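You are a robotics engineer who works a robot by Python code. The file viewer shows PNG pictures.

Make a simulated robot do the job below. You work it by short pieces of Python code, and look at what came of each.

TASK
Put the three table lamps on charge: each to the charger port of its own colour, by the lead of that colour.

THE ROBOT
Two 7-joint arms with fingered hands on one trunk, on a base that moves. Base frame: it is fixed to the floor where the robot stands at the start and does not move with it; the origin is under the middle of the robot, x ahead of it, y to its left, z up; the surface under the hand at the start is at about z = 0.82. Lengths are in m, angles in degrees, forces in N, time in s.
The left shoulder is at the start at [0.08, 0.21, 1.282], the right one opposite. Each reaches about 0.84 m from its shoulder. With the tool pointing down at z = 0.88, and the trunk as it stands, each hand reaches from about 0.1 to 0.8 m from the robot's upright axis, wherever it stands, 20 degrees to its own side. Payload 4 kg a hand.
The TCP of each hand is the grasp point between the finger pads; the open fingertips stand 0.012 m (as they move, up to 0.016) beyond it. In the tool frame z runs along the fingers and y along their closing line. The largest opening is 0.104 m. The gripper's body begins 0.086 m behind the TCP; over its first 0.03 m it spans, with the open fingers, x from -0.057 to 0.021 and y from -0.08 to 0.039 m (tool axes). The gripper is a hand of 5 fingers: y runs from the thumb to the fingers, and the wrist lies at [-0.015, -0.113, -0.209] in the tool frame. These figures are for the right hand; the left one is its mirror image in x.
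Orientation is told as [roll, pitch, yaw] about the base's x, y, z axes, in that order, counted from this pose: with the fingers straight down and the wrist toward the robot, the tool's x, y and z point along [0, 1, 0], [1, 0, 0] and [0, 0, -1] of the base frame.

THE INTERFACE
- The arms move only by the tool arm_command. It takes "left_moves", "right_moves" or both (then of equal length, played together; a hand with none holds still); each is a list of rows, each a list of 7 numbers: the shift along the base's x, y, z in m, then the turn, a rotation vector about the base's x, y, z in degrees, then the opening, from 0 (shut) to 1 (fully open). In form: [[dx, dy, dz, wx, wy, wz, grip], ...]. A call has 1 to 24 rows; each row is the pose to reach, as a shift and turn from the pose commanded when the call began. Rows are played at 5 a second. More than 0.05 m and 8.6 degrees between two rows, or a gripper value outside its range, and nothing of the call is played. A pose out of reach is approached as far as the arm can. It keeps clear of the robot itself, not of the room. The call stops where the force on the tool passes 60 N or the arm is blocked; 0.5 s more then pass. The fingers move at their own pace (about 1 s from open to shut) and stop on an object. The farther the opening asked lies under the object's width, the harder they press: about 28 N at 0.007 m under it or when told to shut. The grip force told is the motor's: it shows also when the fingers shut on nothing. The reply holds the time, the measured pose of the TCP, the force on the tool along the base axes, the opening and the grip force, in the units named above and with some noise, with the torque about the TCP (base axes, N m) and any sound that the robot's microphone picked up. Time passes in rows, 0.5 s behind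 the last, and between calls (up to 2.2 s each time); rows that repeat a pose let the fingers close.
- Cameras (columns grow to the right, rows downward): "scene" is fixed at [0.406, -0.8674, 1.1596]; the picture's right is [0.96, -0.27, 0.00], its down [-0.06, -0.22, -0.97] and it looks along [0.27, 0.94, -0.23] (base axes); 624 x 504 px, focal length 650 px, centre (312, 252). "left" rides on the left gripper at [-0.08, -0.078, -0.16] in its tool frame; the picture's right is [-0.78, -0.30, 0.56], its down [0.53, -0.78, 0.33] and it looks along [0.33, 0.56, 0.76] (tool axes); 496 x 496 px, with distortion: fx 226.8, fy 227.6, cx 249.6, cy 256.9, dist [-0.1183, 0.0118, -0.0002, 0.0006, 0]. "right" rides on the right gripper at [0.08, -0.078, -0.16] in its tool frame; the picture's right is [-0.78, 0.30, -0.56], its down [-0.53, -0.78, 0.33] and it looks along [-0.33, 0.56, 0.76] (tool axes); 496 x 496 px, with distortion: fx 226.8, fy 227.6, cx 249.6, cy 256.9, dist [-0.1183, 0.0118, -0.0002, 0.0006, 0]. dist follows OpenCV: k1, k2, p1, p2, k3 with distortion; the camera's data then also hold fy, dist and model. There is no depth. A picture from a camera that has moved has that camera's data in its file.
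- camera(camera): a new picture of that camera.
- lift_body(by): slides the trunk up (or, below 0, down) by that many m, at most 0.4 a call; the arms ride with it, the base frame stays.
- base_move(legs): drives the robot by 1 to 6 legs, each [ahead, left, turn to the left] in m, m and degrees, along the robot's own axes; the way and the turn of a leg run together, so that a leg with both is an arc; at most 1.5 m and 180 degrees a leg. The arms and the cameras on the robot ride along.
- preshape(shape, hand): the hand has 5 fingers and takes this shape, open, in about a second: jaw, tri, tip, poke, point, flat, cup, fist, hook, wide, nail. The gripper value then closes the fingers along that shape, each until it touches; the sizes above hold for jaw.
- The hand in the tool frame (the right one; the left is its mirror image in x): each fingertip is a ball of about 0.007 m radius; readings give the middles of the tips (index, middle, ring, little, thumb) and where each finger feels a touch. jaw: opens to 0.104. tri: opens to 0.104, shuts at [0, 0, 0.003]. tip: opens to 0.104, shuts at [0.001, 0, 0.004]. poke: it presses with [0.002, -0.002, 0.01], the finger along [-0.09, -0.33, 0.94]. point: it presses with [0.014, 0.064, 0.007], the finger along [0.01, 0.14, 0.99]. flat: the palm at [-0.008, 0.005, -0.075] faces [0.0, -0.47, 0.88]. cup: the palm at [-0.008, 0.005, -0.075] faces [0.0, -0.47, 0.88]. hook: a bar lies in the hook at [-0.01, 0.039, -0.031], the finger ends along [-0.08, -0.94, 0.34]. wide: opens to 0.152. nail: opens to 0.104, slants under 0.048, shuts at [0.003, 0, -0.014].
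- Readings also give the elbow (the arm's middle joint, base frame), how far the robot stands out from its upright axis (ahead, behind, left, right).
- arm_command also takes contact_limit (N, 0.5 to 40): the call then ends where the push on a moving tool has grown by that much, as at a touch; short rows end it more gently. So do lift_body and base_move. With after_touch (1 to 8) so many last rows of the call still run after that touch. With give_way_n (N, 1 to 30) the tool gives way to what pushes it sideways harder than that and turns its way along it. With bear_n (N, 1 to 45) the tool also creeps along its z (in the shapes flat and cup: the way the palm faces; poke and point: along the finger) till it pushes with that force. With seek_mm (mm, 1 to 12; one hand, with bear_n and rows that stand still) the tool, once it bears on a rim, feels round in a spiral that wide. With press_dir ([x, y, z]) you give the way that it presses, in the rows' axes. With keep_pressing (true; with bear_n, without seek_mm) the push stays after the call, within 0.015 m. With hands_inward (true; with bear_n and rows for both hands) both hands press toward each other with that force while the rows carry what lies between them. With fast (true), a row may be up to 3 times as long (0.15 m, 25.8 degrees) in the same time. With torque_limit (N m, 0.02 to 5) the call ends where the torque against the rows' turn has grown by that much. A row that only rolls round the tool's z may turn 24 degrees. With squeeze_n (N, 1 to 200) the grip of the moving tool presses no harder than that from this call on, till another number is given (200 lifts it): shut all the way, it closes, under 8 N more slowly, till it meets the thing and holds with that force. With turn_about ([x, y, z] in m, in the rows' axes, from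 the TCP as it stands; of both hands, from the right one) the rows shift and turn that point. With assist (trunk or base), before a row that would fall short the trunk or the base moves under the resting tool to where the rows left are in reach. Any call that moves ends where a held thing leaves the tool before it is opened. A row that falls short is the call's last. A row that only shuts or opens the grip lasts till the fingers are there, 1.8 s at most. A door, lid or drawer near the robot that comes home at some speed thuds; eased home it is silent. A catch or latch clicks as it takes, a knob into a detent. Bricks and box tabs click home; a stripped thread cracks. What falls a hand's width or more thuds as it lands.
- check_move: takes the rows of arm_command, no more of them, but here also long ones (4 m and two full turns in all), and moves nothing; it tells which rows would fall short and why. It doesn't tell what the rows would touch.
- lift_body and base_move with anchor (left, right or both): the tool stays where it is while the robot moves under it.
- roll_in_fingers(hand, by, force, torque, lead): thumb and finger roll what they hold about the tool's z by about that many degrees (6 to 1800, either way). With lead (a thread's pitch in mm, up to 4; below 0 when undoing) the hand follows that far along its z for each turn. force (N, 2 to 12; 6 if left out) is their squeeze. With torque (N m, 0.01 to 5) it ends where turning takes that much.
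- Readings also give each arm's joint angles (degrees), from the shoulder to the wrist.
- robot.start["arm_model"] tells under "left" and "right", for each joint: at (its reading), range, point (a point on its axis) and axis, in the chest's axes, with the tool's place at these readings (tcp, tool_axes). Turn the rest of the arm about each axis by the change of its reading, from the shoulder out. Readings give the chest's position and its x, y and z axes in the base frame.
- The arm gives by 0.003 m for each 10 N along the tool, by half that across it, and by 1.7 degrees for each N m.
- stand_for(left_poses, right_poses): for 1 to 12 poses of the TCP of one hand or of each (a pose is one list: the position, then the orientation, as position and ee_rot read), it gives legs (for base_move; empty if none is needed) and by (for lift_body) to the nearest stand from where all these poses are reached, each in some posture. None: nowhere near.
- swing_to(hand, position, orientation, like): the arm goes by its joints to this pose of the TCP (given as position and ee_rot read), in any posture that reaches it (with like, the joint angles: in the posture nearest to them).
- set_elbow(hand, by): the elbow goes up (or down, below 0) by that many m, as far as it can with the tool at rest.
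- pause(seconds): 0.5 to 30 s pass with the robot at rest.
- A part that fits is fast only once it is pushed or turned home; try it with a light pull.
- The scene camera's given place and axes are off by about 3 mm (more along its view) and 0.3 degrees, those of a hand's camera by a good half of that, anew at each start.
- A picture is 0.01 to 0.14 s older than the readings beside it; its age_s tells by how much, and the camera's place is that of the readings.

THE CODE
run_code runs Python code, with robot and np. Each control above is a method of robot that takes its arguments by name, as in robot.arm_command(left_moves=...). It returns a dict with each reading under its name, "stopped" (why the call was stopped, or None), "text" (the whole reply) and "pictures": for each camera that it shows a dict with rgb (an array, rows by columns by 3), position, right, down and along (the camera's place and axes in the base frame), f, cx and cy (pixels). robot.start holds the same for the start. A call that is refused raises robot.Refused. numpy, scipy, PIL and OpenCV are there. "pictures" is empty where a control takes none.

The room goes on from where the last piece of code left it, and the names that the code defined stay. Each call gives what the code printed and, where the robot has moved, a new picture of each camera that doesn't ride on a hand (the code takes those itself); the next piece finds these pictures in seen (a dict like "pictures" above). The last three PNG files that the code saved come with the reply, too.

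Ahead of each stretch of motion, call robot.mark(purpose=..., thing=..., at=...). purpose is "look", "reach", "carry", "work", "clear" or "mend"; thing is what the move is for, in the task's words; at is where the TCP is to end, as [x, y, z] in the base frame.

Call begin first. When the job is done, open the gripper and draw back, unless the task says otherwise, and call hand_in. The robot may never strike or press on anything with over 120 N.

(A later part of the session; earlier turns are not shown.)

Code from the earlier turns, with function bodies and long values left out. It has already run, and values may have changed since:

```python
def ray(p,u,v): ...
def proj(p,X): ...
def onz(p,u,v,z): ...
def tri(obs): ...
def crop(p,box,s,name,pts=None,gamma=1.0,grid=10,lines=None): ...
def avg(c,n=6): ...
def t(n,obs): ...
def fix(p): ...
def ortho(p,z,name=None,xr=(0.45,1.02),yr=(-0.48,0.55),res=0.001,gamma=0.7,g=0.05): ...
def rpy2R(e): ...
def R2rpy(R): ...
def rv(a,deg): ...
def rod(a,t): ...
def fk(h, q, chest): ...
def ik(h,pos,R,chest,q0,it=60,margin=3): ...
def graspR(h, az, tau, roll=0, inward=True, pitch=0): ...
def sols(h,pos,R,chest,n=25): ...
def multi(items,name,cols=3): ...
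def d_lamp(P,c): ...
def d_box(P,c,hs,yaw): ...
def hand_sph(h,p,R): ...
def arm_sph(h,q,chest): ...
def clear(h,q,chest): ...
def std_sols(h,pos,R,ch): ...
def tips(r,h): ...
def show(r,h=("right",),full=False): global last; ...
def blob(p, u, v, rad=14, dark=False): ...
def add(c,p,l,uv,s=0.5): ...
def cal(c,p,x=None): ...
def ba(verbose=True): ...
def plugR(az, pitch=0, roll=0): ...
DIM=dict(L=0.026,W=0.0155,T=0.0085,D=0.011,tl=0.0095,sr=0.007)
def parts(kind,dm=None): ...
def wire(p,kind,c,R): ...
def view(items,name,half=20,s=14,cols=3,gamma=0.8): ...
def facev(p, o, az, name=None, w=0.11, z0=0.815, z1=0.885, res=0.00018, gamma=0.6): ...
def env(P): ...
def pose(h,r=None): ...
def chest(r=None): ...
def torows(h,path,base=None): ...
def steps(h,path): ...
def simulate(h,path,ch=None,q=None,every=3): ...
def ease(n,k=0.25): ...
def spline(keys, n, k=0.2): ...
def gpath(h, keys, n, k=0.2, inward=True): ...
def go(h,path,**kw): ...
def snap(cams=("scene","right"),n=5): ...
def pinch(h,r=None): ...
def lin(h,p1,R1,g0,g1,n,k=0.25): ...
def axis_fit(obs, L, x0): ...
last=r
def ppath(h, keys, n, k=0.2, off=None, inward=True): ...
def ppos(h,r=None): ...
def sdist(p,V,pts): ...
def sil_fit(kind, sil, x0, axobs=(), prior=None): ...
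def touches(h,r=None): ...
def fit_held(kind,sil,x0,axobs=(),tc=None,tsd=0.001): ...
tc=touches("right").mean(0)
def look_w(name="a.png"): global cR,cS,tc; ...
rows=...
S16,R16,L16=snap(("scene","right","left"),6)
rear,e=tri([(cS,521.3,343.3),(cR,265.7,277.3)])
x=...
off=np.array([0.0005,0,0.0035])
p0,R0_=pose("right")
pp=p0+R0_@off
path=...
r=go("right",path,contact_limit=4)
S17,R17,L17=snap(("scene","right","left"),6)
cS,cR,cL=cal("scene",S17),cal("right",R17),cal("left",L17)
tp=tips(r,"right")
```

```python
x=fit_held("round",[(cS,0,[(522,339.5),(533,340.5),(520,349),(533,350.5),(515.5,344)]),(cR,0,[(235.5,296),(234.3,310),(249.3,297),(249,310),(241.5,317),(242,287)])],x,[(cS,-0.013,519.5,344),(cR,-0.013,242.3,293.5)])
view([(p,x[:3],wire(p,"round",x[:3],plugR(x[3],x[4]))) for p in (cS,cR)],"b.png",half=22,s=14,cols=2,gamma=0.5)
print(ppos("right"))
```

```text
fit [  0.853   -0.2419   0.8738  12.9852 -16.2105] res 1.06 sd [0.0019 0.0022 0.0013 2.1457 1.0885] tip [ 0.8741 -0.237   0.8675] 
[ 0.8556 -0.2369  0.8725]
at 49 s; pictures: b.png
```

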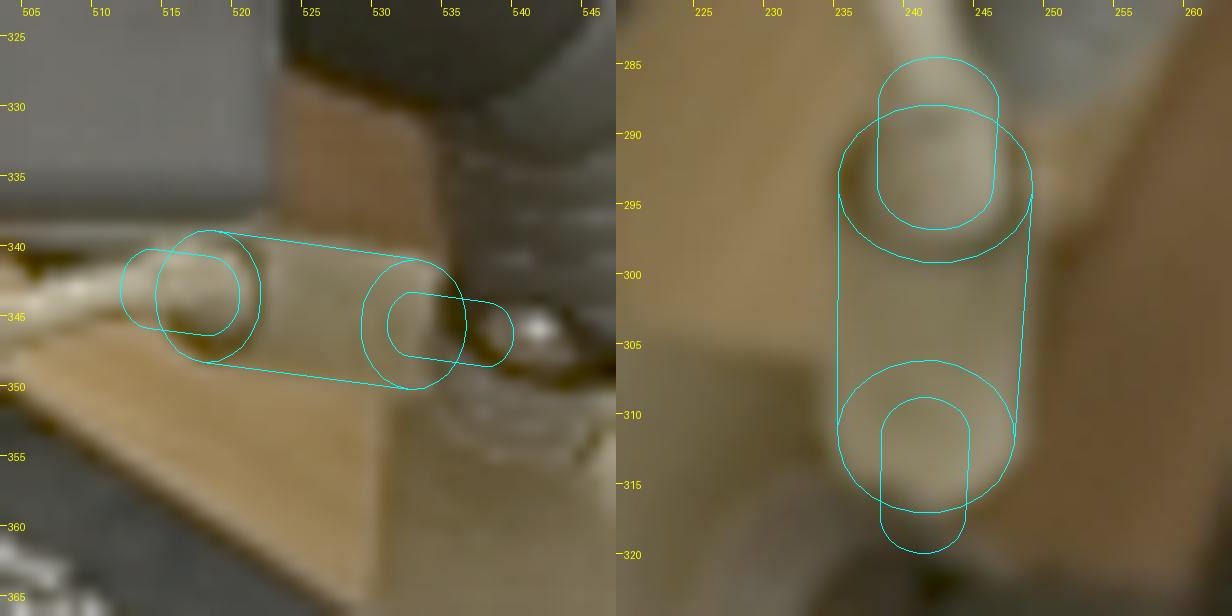

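```python
Rg=graspR("right",14,35); p1=np.array([0.8535,-0.2403,0.8728])-Rg@off
path=lin("right",p1,Rg,0.26,0.19,3); path.append((p1,Rg,0.0))
r=go("right",path,squeeze_n=12)
def look2(name="a.png",hs=30,hr=30,s=11,gamma=0.5,extra=()):
    global cS,cR,tc
    S,R=snap(("scene","right"),6);cS,cR=cal("scene",S),cal("right",R)
    tp=tips(last,"right");tcs=touches("right");print("tips",tp[[0,4]],"touch",tcs); tc=tcs.mean(0) if len(tcs) else ppos("right")
    u,v=proj(cS,tc)[0].round().astype(int); u2,v2=proj(cR,tc)[0].round().astype(int)
    multi([(cS,(int(u-hs),int(v-hs),int(u+hs),int(v+hs)),s,dict(gamma=gamma,pts=proj(cS,[tp[0],tp[4],*extra]))),(cR,(int(u2-hr),int(v2-hr),int(u2+hr),int(v2+hr)),s,dict(gamma=gamma,pts=proj(cR,[tp[0],tp[4],*extra])))],name,2)
look2()
```

```text
t 50.8 stopped: None
  right pos [0.851, -0.2421, 0.8767] rot [-34.9, -0.2, 103.9] F [0.1, 0.0, 0.3] T [0.01, 0.0, -0.04] w 0.0156 gf 12.6
   q [18.3, 32.7, -29.1, 52.2, 58.3, -50.8, -111.9] elbow [0.4977, -0.4992, 1.0808] tips [0.0017, 0.0096, 0.0034] [-0.0001, -0.0122, 0.0014]
  > right_touch: [[0.0006, 0.0058, 0.0035], -, -, -, [0.0002, -0.0056, 0.0014]]
  > right joints allow a turn about the tool's z of: [70.0, -120.0]
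tips [[ 0.8492 -0.2326  0.873 ]
 [ 0.8548 -0.2537  0.8756]] touch [[ 0.8511 -0.2361  0.8735]
 [ 0.853  -0.2474  0.8754]]
at 51 s; pictures: scene, a.png
```

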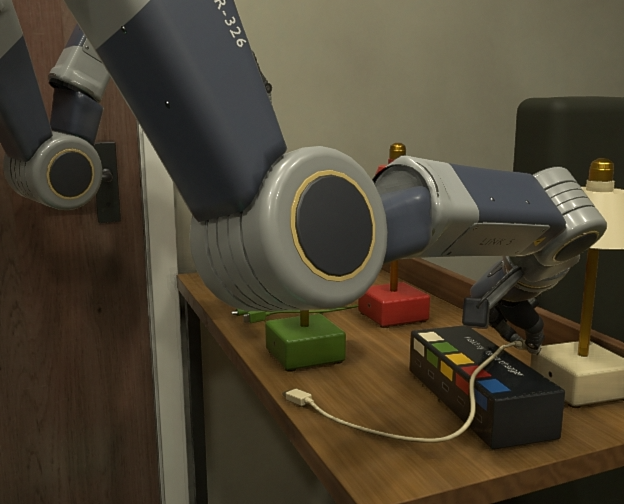

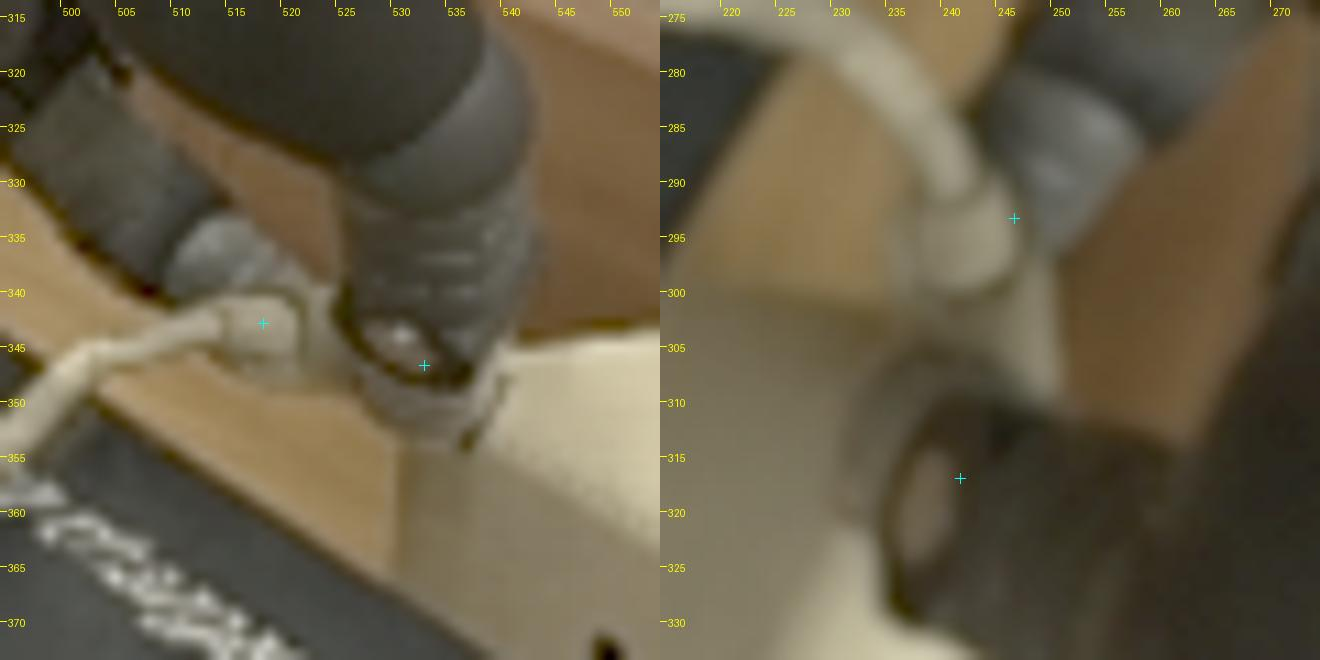

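```python
robot.mark(purpose="carry",thing="round plug of the white lead to the white lamp",at=[0.851,-0.267,0.868])
p0,R0_=pose("right"); off=R0_.T@(tc-p0); print(off)
path=ppath("right",[[0,*tc,13.9,34.9,0,0],[0.3,0.8535,-0.249,0.877,10,33,0,0],[0.7,0.854,-0.266,0.875,2,29,0,0],[1,0.853,-0.2672,0.865,1,27,0,0]],9,0.25,off=off)
print(steps("right",path));simulate("right",path,every=4)
r=go("right",path,squeeze_n=7); look2()
```

```text
[0.0004 0.0001 0.0024]
[0.0074 3.7387]
0 [ 0.851 -0.243  0.877] True [  18.   33.  -29.   52.   58.  -51. -111.] [ 0.5  -0.5   1.08] (0.019, 'lamp_w', 'hand')
4 [ 0.853 -0.262  0.878] True [ 19.  32. -29.  55.  50. -50. -96.] [ 0.49 -0.5   1.08] (0.012, 'lamp_w', 'hand')
8 [ 0.852 -0.267  0.867] True [ 18.  33. -29.  53.  49. -50. -93.] [ 0.5  -0.5   1.08] (0.018, 'lamp_w', 'hand')
worst (0.011, 'lamp_w', 'hand', 5)
t 53.1 stopped: None
  right pos [0.8523, -0.2671, 0.8654] rot [-27.2, 0.1, 91.2] F [-0.1, -0.2, -0.4] T [0.0, 0.01, 0.03] w 0.0107 gf 0.1
   q [18.6, 32.0, -28.4, 53.7, 48.9, -50.1, -93.0] elbow [0.4938, -0.5015, 1.0789] tips [0.0013, 0.0078, 0.0032] [0.0004, -0.0091, 0.0005]
  > right joints allow a turn about the tool's z of: [50.0, -70.0]
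tips [[ 0.8524 -0.2593  0.8619]
 [ 0.8524 -0.2762  0.8648]] touch []
at 53 s; pictures: scene, a.png
```

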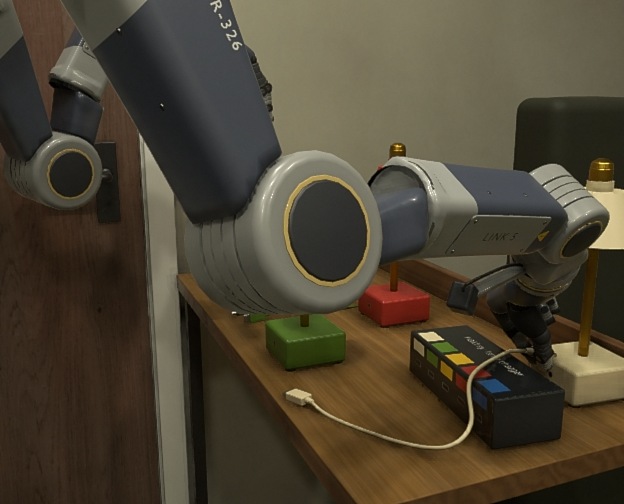

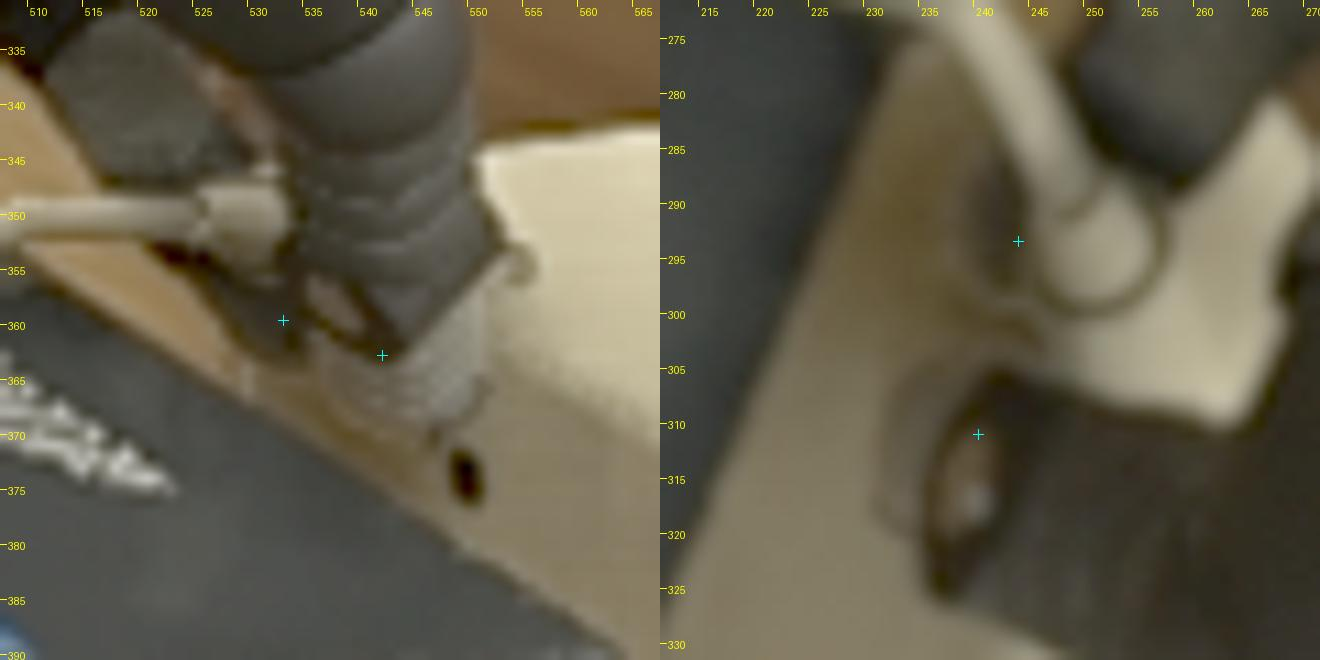

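```python
robot.mark(purpose="mend",thing="round plug of the white lead",at=[0.852,-0.267,0.875])
x=fit_held("round",[],[0.855,-0.268,0.872,0,-10],[(cS,-0.013,532,351),(cR,-0.013,251,294),(cS,0.0225,554.5,354.5),(cS,-0.02,526.5,350),(cR,-0.02,248.5,288.5)])
r=robot.arm_command(right_moves=[[0,0,0.002,0,0,0,0.14],[0,0,0.005,0,0,0,0.22],[0,0,0.008,0,0,0,0.24]],squeeze_n=5.5); show(r); look2()
```

```text
fit [  0.8577  -0.2628   0.8714   3.6401 -13.6416] res 0.79 sd [0.0011 0.0012 0.0008 1.8643 1.3415] tip [ 0.8795 -0.2614  0.8661] 
t 54.3 stopped: None
  right pos [0.8524, -0.2662, 0.875] rot [-27.2, 0.1, 91.2] F [0.9, 0.5, 0.2] T [-0.01, -0.02, 0.01] w 0.024 gf 0.1
   q [18.9, 31.9, -28.4, 55.5, 48.0, -51.3, -91.6] elbow [0.4934, -0.5005, 1.0773] tips [0.0005, 0.0188, 0.004] [-0.0005, -0.0206, 0.0032]
  > right joints allow a turn about the tool's z of: [50.0, -80.0]
tips [[ 0.8534 -0.2474  0.8712]
 [ 0.8547 -0.2868  0.8724]] touch []
at 54 s; pictures: scene, a.png
```

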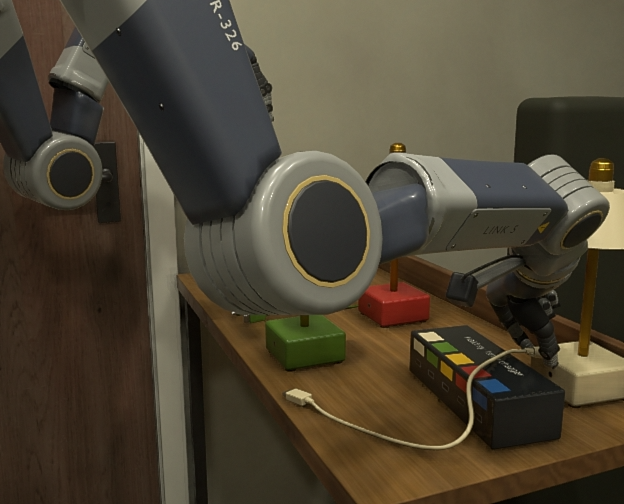

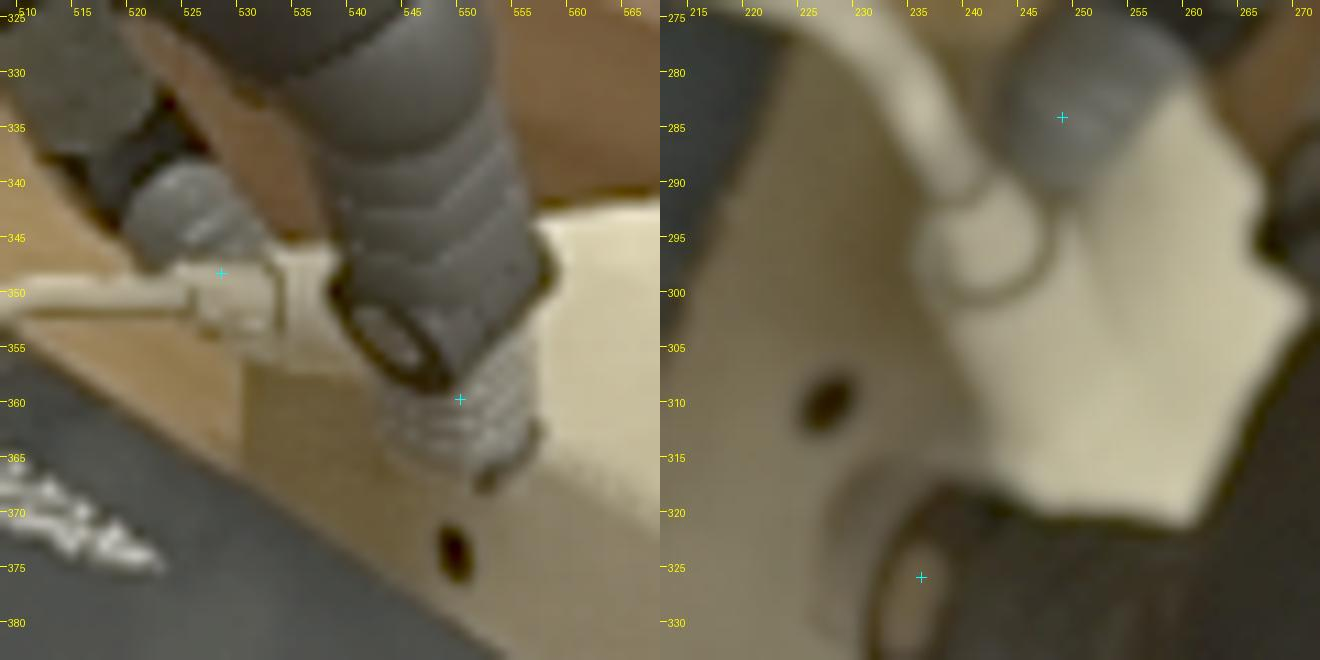

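```python
x=fit_held("round",[(cS,0,[(532,356.7),(541,357.8),(533,346),(538,346.3)]),(cR,0,[(236.3,302),(241,313),(249,295),(252.5,306)])],x,[(cS,-0.013,531.7,351.3),(cR,-0.013,242.3,296),(cS,-0.02,526.3,350.3),(cR,-0.02,239.7,290.5)])
view([(p,x[:3],wire(p,"round",x[:3],plugR(x[3],x[4]))) for p in (cS,cR)],"b.png",half=22,s=14,cols=2,gamma=0.6)
```

```text
fit [  0.8567  -0.2683   0.8737 -11.4941  -9.3984] res 0.92 sd [0.0008 0.001  0.0007 4.4793 3.1995] tip [ 0.8785 -0.2727  0.87  ]
at 54 s; pictures: b.png
```

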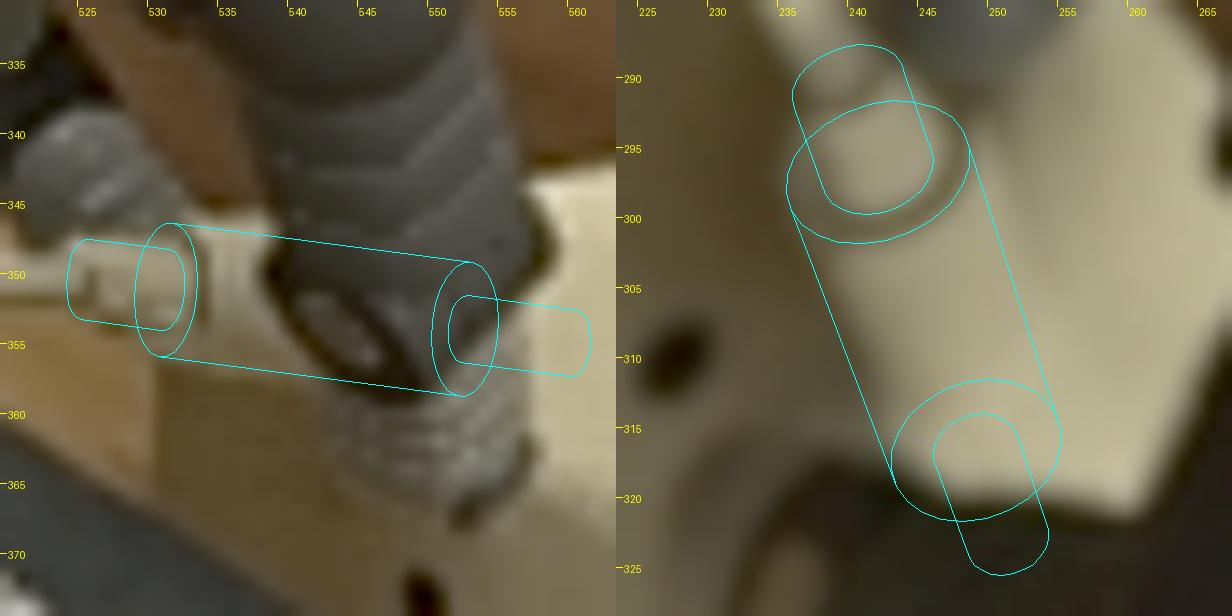

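```python
x=fit_held("round",[(cS,0,[(532,356.7),(541,357.8),(533,346),(538,346.3)]),(cR,0,[(236.3,302),(241,313),(249,295),(252.5,306)])],x,[(cS,-0.013,531.7,351.3),(cR,-0.013,242.3,296),(cS,-0.02,526.3,350.3),(cR,-0.02,239.7,290.5)]+[(cS,0.0225,555,354.5)]*3)
d=x[:3]+[0,0,-0.0003]-ppos("right"); print(d)
d=[float(v) for v in d]
r=robot.arm_command(right_moves=[[*d,0,0,0,0.2],[*d,0,0,0,0.17],[*d,0,0,0,0],[*d,0,0,0,0]],squeeze_n=5.5); show(r); look2()
```

```text
fit [  0.8543  -0.2671   0.8738  -0.4267 -14.8372] res 1.07 sd [0.0006 0.0006 0.0005 1.1146 0.8107] tip [ 0.876  -0.2672  0.868 ] 
[0.0002 0.     0.0017]
t 56.1 stopped: None
  right pos [0.8523, -0.2659, 0.8762] rot [-27.2, 0.1, 91.2] F [-0.1, -0.4, 0.5] T [-0.04, -0.04, 0.03] w 0.0165 gf 5.1
   q [19.1, 31.8, -28.5, 56.1, 47.7, -51.6, -91.3] elbow [0.4921, -0.4981, 1.0771] tips [0.0011, 0.0117, 0.0029] [0.0014, -0.0108, 0.0017]
  > right_touch: [[0.001, 0.0071, 0.0036], -, -, -, [-0.0011, -0.0048, 0.0019]]
  > right joints allow a turn about the tool's z of: [50.0, -80.0]
tips [[ 0.8524 -0.2542  0.8731]
 [ 0.8521 -0.2767  0.8741]] touch [[ 0.8529 -0.2588  0.8725]
 [ 0.8542 -0.2707  0.875 ]]
at 56 s; pictures: scene, a.png
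```

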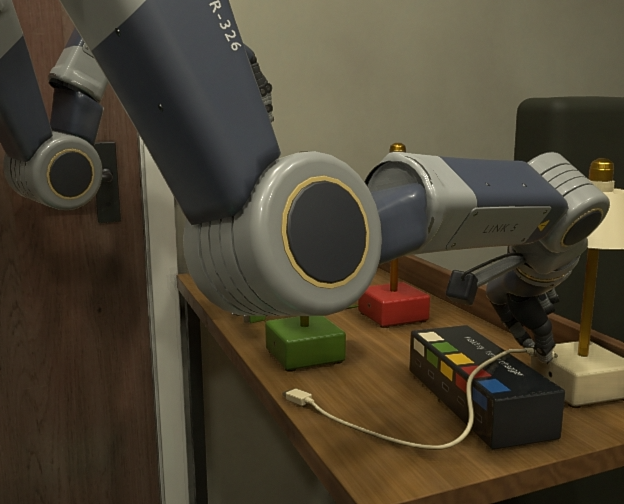

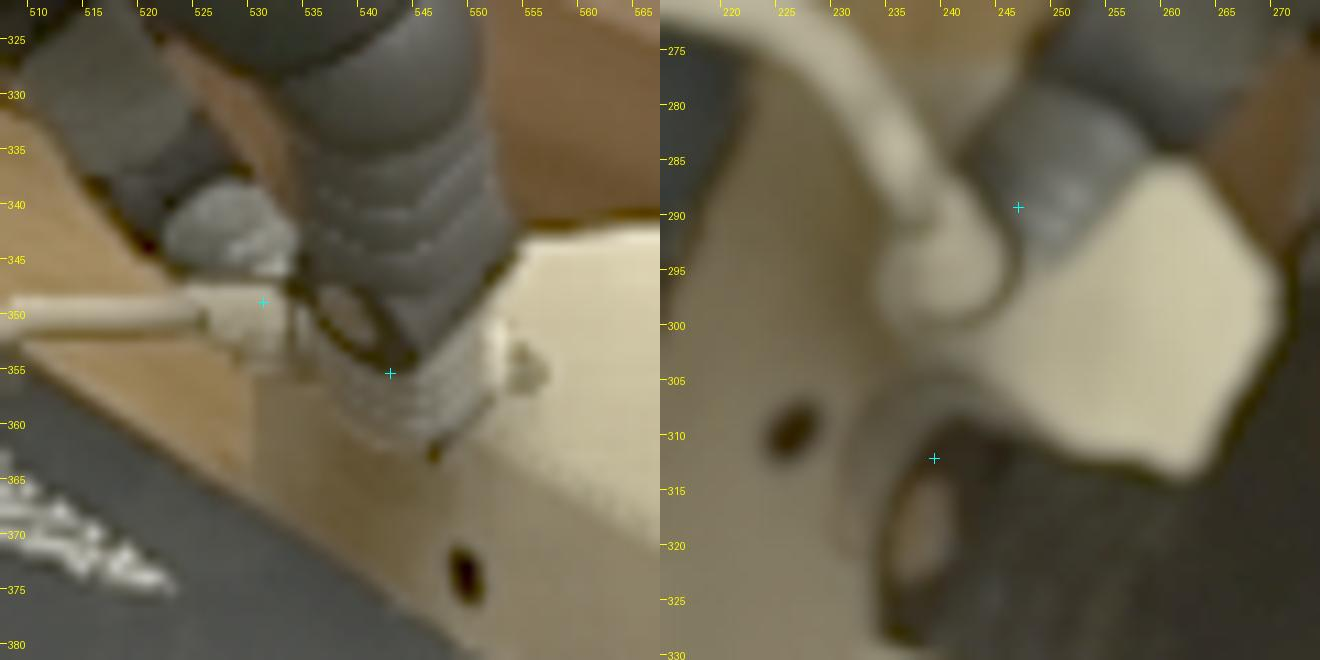

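```python
x=fit_held("round",[],x,[(cS,-0.013,531.7,351),(cR,-0.013,240.5,295.5),(cS,-0.02,526,350),(cR,-0.02,238,290)]+[(cS,0.0225,556,355.3)]*3,tc)
robot.mark(purpose="carry",thing="round plug of the white lead to the white lamp",at=[0.851,-0.268,0.84])
rows=[[-0.001,-0.001,-0.001,0,0,0,0],[-0.002,-0.0024,-0.004,0,0,0,0],[-0.002,-0.0024,-0.007,0,0,0,0],[-0.002,-0.0024,-0.009,0,0,0,0]]
r=robot.arm_command(right_moves=rows); show(r); look2()
```

```text
fit [  0.8565  -0.2653   0.8723   0.004  -14.0052] res 0.58 sd [0.0008 0.0007 0.0005 1.2806 0.9036] tip [ 0.8783 -0.2653  0.8669] ('pinch in plug', array([-3.2,  0.6,  0.7]))
t 57.4 stopped: None
  right pos [0.8501, -0.2686, 0.8655] rot [-27.0, 0.3, 91.3] F [-1.1, 0.9, -0.3] T [0.01, -0.02, 0.01] w 0.0141 gf 3.7
   q [18.9, 31.5, -28.3, 54.7, 48.4, -50.6, -92.6] elbow [0.4895, -0.5013, 1.0762] tips [0.0024, 0.009, 0.0023] [0.0011, -0.0078, 0.0007]
  > right joints allow a turn about the tool's z of: [50.0, -80.0]
tips [[ 0.8488 -0.2596  0.8623]
 [ 0.8496 -0.2764  0.8644]] touch []
at 58 s; pictures: scene, a.png
```

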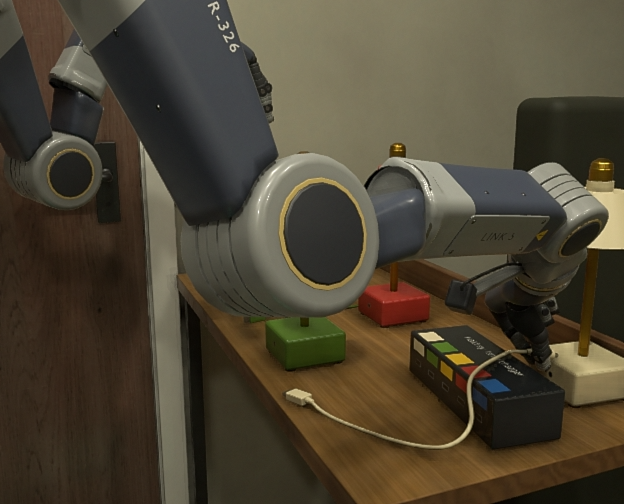

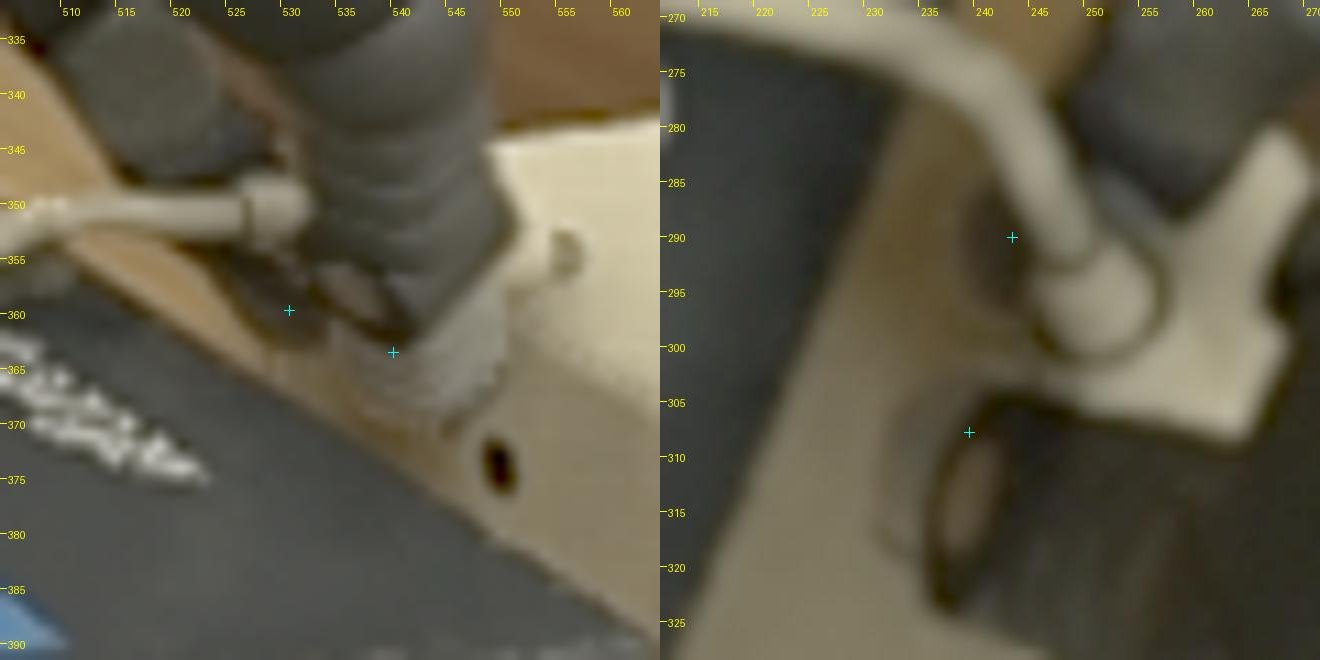

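```python
off=np.array([0.001,0.0005,0.003])
for tau,roll in [(10,0),(10,15),(10,22),(10,30),(14,15),(14,22),(10,-20)]:
    Rg=graspR("right",0,tau,roll); p1=np.array([0.855,-0.2655,0.872])-Rg@off
    q,ok=ik("right",p1,Rg,chest(),last["right_joint angles"]); print(tau,roll,ok,q.round(),clear("right",q,chest()),(p1+Rg@[-0.015,-0.113,-0.209]).round(3))
for tau,roll in [(24,0),(24,15),(24,22),(28,0),(28,15)]:
  for xx in (0.845,0.857):
    Rg=graspR("right",1,tau,roll); p1=np.array([xx,-0.267,0.845])-Rg@off
    q,ok=ik("right",p1,Rg,chest(),last["right_joint angles"]); print("socket",xx,tau,roll,ok,q.round(),clear("right",q,chest()))
```

```text
10 0 True [ 14.  46. -26.  35.  55. -62. -87.] (-0.017, 'lamp_w', 'hand') [ 0.834 -0.379  1.084]
10 15 True [  17.   45.  -21.   30.   72.  -63. -103.] (0.004, 'lamp_w', 'hand') [ 0.834 -0.43   1.047]
10 22 True [  18.   46.  -18.   23.   80.  -65. -112.] (0.005, 'lamp_w', 'hand') [ 0.834 -0.45   1.026]
10 30 True [  17.   49.  -14.   10.   88.  -69. -124.] (0.008, 'lamp_w', 'hand') [ 0.834 -0.47   0.998]
14 15 True [  18.   41.  -22.   36.   71.  -60. -104.] (0.009, 'lamp_w', 'hand') [ 0.819 -0.429  1.045]
14 22 True [  19.   41.  -19.   30.   79.  -62. -112.] (0.01, 'lamp_w', 'hand') [ 0.819 -0.449  1.024]
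10 -20 True [  5.  53. -32.  30.  38. -64. -70.] (-0.031, 'lamp_w', 'hand') [ 0.834 -0.3    1.11 ]
socket 0.845 24 0 True [ 17.  33. -28.  49.  51. -50. -94.] (0.006, 'charger', 'hand')
socket 0.857 24 0 True [ 16.  36. -27.  45.  53. -49. -95.] (0.009, 'charger', 'hand')
socket 0.845 24 15 True [  20.   32.  -22.   43.   72.  -52. -114.] (0.007, 'charger', 'hand')
socket 0.857 24 15 True [  19.   35.  -21.   38.   74.  -51. -115.] (0.009, 'charger', 'hand')
socket 0.845 24 22 True [  20.   32.  -19.   37.   82.  -54. -123.] (-0.001, 'charger', 'hand')
socket 0.857 24 22 True [  19.   35.  -18.   32.   84.  -54. -125.] (0.003, 'charger', 'hand')
socket 0.845 28 0 True [ 18.  30. -28.  52.  50. -47. -95.] (0.004, 'charger', 'hand')
socket 0.857 28 0 True [ 17.  33. -28.  48.  52. -46. -97.] (0.005, 'charger', 'hand')
socket 0.845 28 15 True [  21.   29.  -22.   46.   73.  -48. -116.] (0.005, 'charger', 'hand')
socket 0.857 28 15 True [  19.   32.  -21.   42.   75.  -48. -118.] (0.006, 'charger', 'hand')
at 58 s; pictures: none, as the robot has not moved
```

```python
robot.mark(purpose="mend",thing="round plug of the white lead",at=[0.855,-0.266,0.875])
p0,R0_=pose("right"); pp=p0+R0_@off
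path=ppath("right",[[0,*pp,1.3,27,0,0.1],[0.35,0.851,-0.2675,0.8635,1,25,6,0.25],[1,0.8555,-0.2655,0.872,0,13,17,0.24]],7,0.25,off=off)
print(steps("right",path));simulate("right",path,every=3)
r=go("right",path,contact_limit=4); look2()
```

```text
[0.0031 4.5931]
0 [ 0.85  -0.269  0.866] True [ 19.  32. -28.  53.  51. -50. -95.] [ 0.49 -0.5   1.08] (0.02, 'lamp_w', 'hand')
3 [ 0.852 -0.268  0.869] True [  19.   34.  -24.   47.   63.  -54. -102.] [ 0.5  -0.5   1.08] (0.016, 'lamp_w', 'hand')
6 [ 0.856 -0.267  0.875] True [  18.   42.  -20.   33.   73.  -61. -106.] [ 0.54 -0.5   1.11] (0.007, 'lamp_w', 'hand')
worst (0.007, 'lamp_w', 'hand', 6)
t 59.9 stopped: None
  right pos [0.8557, -0.2669, 0.8774] rot [-13.0, -16.9, 89.5] F [0.2, -0.3, -0.1] T [0.05, -0.01, 0.0] w 0.0231 gf 0.1
   q [18.7, 40.7, -19.9, 35.5, 71.7, -61.7, -104.5] elbow [0.5303, -0.4997, 1.1036] tips [0.0004, 0.0203, 0.0044] [0.001, -0.0211, 0.0025]
  > right joints allow a turn about the tool's z of: [200.0, -30.0]
tips [[ 0.8565 -0.2462  0.8791]
 [ 0.8551 -0.2863  0.8687]] touch []
at 60 s; pictures: scene, a.png
```

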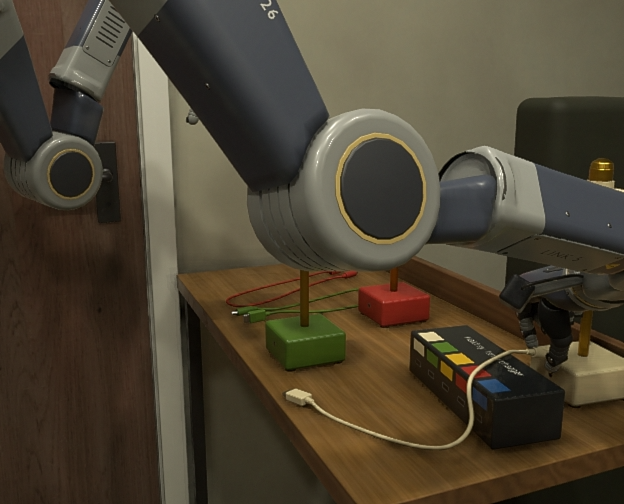

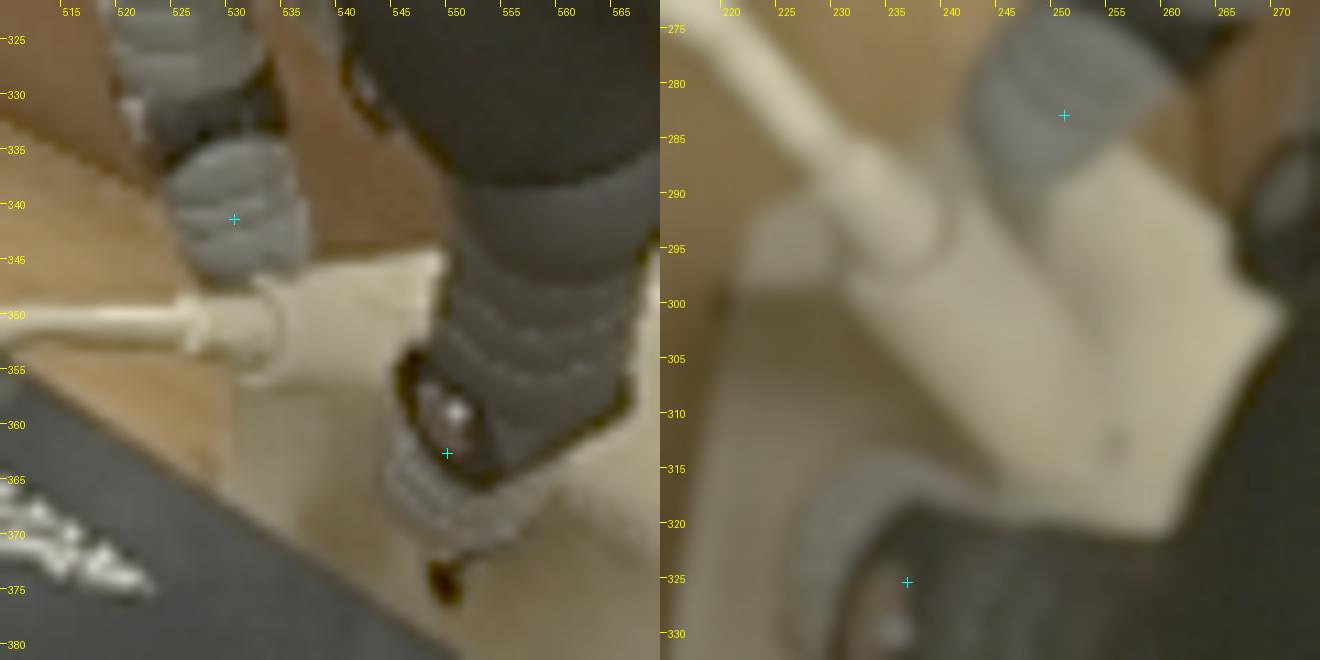

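```python
x=fit_held("round",[(cS,0,[(533,356.7),(544,357.5),(533,346.7)]),(cR,0,[(231.5,299),(244.5,314),(242.5,289),(253,302)])],x,[(cS,-0.013,532.5,351.5),(cR,-0.013,236.8,293),(cS,-0.02,526.8,350.7),(cR,-0.02,231,287.5)]+[(cS,0.0225,557,354.8)]*3)
view([(p,x[:3],wire(p,"round",x[:3],plugR(x[3],x[4]))) for p in (cS,cR)],"b.png",half=22,s=14,cols=2,gamma=0.6)
a_=plugR(x[3],x[4])[:,0]
d=x[:3]-0.001*a_+[0,0,-0.0002]-ppos("right"); print(d)
```

```text
fit [  0.8572  -0.2647   0.8723  -2.9942 -11.4389] res 1.31 sd [0.0007 0.0008 0.0006 1.2118 0.8762] tip [ 0.8792 -0.2658  0.8678] 
[ 0.0004  0.0016 -0.0017]
at 60 s; pictures: b.png
```

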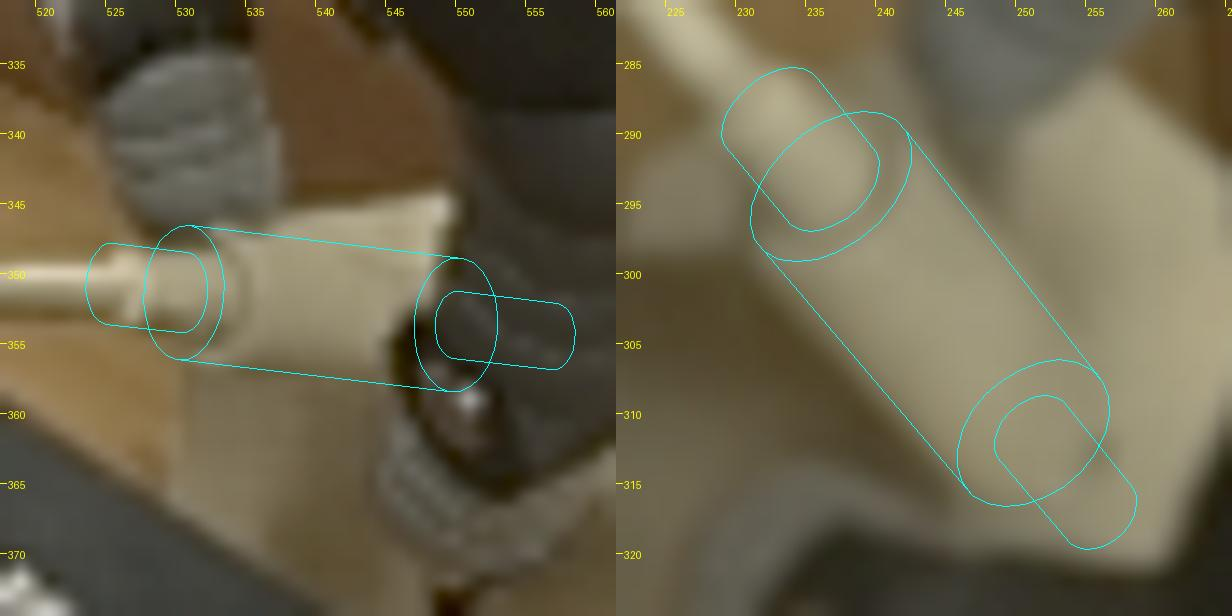

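```python
DIM["tl"]=0.008
d=[0.001,0.0014,-0.0016]
r=robot.arm_command(right_moves=[[*d,0,0,0,0.2],[*d,0,0,0,0.17],[*d,0,0,0,0],[*d,0,0,0,0]],squeeze_n=8); show(r)
tc=touches("right").mean(0); print(tc,ppos("right"))
p0,R0_=pose("right"); off=R0_.T@(tc-p0)
robot.mark(purpose="carry",thing="round plug of the white lead to the white lamp",at=[0.846,-0.267,0.868])
path=ppath("right",[[0,*tc,-0.5,13,16.9,0],[0.4,0.853,-0.265,0.8735,0,19,15,0],[1,0.846,-0.2672,0.868,1,26,10,0]],6,0.25,off=off)
print(steps("right",path))
r=go("right",path); look2()
```

```text
t 61.3 stopped: None
  right pos [0.8577, -0.2662, 0.8742] rot [-13.0, -16.8, 89.5] F [0.9, -0.6, 0.0] T [-0.01, 0.01, -0.01] w 0.008 gf 7.6
   q [18.3, 41.1, -19.7, 34.4, 72.0, -61.3, -105.1] elbow [0.5336, -0.4944, 1.1037] tips [0.0012, 0.0105, 0.0042] [0.0001, -0.0127, 0.0025]
  > right_touch: [[0.0008, 0.0046, 0.0028], -, -, -, [-0.0003, -0.0075, 0.0019]]
  > right joints allow a turn about the tool's z of: [60.0, -20.0]
[ 0.858  -0.2669  0.8715] [ 0.8578 -0.2663  0.8706]
[0.0036 3.0681]
t 63.1 stopped: None
  right pos [0.843, -0.2672, 0.871] rot [-26.2, -10.4, 91.4] F [0.0, 0.0, 0.4] T [-0.01, 0.03, -0.01] w 0.006 gf 3.4
   q [20.4, 29.1, -23.1, 53.4, 61.5, -51.9, -103.9] elbow [0.4812, -0.5044, 1.0678] tips [0.0012, 0.0105, 0.0042] [0.0007, -0.0109, 0.0027]
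  > right_touch: [[0.0002, 0.0059, 0.0045], -, -, -, [-0.0001, -0.006, 0.0027]]
  > right joints allow a turn about the tool's z of: [50.0, -110.0]
tips [[ 0.8435 -0.2561  0.8687]
 [ 0.8438 -0.2774  0.8663]] touch [[ 0.8446 -0.2606  0.868 ]
 [ 0.8444 -0.2726  0.8676]]
at 63 s; pictures: scene, a.png
```

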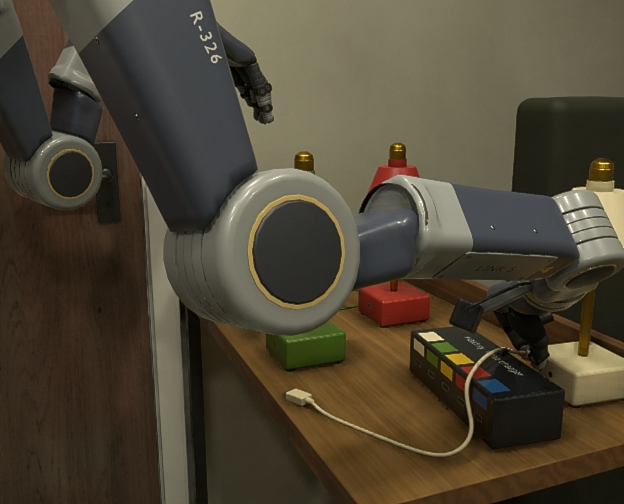

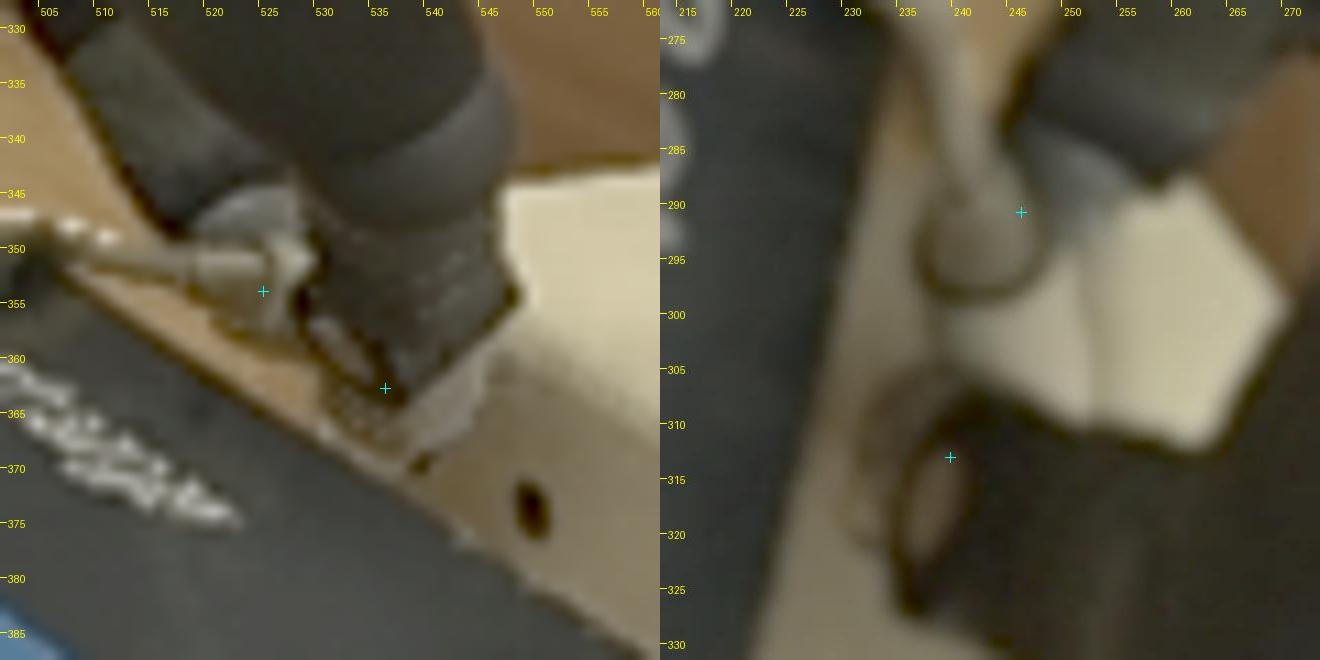

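```python
x=fit_held("round",[(cS,0,[(522,358),(529,360),(526,348.5)]),(cR,0,[(237,296),(238.5,303),(250.5,293),(252.3,302),(253,309)])],x,[(cS,-0.013,523.7,353),(cR,-0.013,243,293.7),(cS,-0.02,518.5,351.5),(cR,-0.02,241.3,288.5)],tc)
view([(p,x[:3],wire(p,"round",x[:3],plugR(x[3],x[4]))) for p in (cS,cR)]+[(p,x[:3],None) for p in (cS,cR)],"b.png",half=22,s=14,cols=2,gamma=0.45)
```

```text
fit [  0.8434  -0.2673   0.8699   2.5116 -22.2831] res 1.29 sd [0.0013 0.0008 0.0007 4.0991 1.1255] tip [ 0.8629 -0.2665  0.862 ] ('pinch in plug', array([ 1.8,  0.6, -1.5]))
at 63 s; pictures: b.png
```

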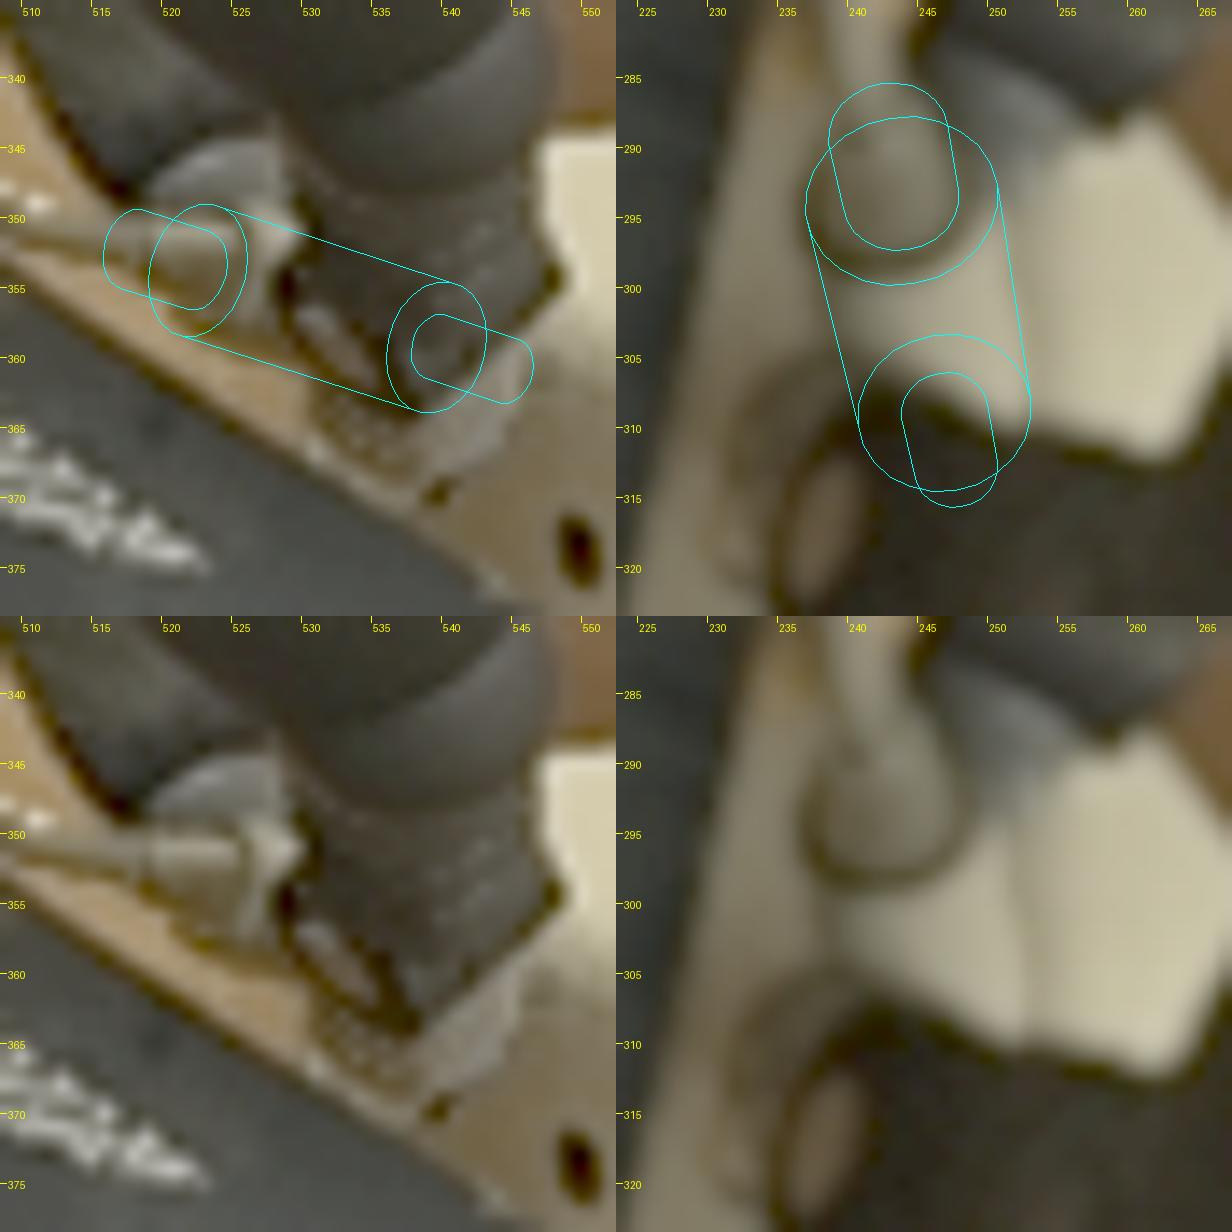

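```python
p0,R0_=pose("right"); off=R0_.T@(tc-p0)
path=ppath("right",[[0,*tc,1.4,26.2,10.4,0],[1,0.8495,-0.2672,0.858,1,26,-2,0]],7,0.25,off=off)
simulate("right",path,every=6)
r=go("right",path); look2(hs=26,hr=26,s=13,gamma=0.45)
```

```text
0 [ 0.843 -0.267  0.87 ] True [  20.   30.  -23.   53.   61.  -52. -103.] [ 0.48 -0.5   1.07] (0.023, 'lamp_w', 'hand')
6 [ 0.848 -0.267  0.861] True [ 17.  33. -28.  52.  46. -51. -91.] [ 0.5  -0.5   1.08] (0.017, 'charger', 'hand')
worst (0.017, 'charger', 'hand', 6)
t 65.0 stopped: None
  right pos [0.8505, -0.2659, 0.8617] rot [-25.8, 2.4, 91.0] F [-0.6, -0.5, -0.7] T [0.02, 0.03, -0.01] w 0.0073 gf 4.2
   q [18.2, 33.0, -30.3, 53.0, 46.5, -50.5, -89.2] elbow [0.5016, -0.5002, 1.082] tips [0.0012, 0.0105, 0.0042] [0.0007, -0.0109, 0.0027]
  > right_touch: [[0.0005, 0.0054, 0.0031], -, -, -, [-0.0003, -0.0053, 0.0025]]
  > right joints allow a turn about the tool's z of: [50.0, -70.0]
tips [[ 0.8511 -0.2556  0.857 ]
 [ 0.8512 -0.2769  0.8594]] touch [[ 0.8513 -0.2606  0.8585]
 [ 0.852  -0.2713  0.8598]]
at 65 s; pictures: scene, a.png
```

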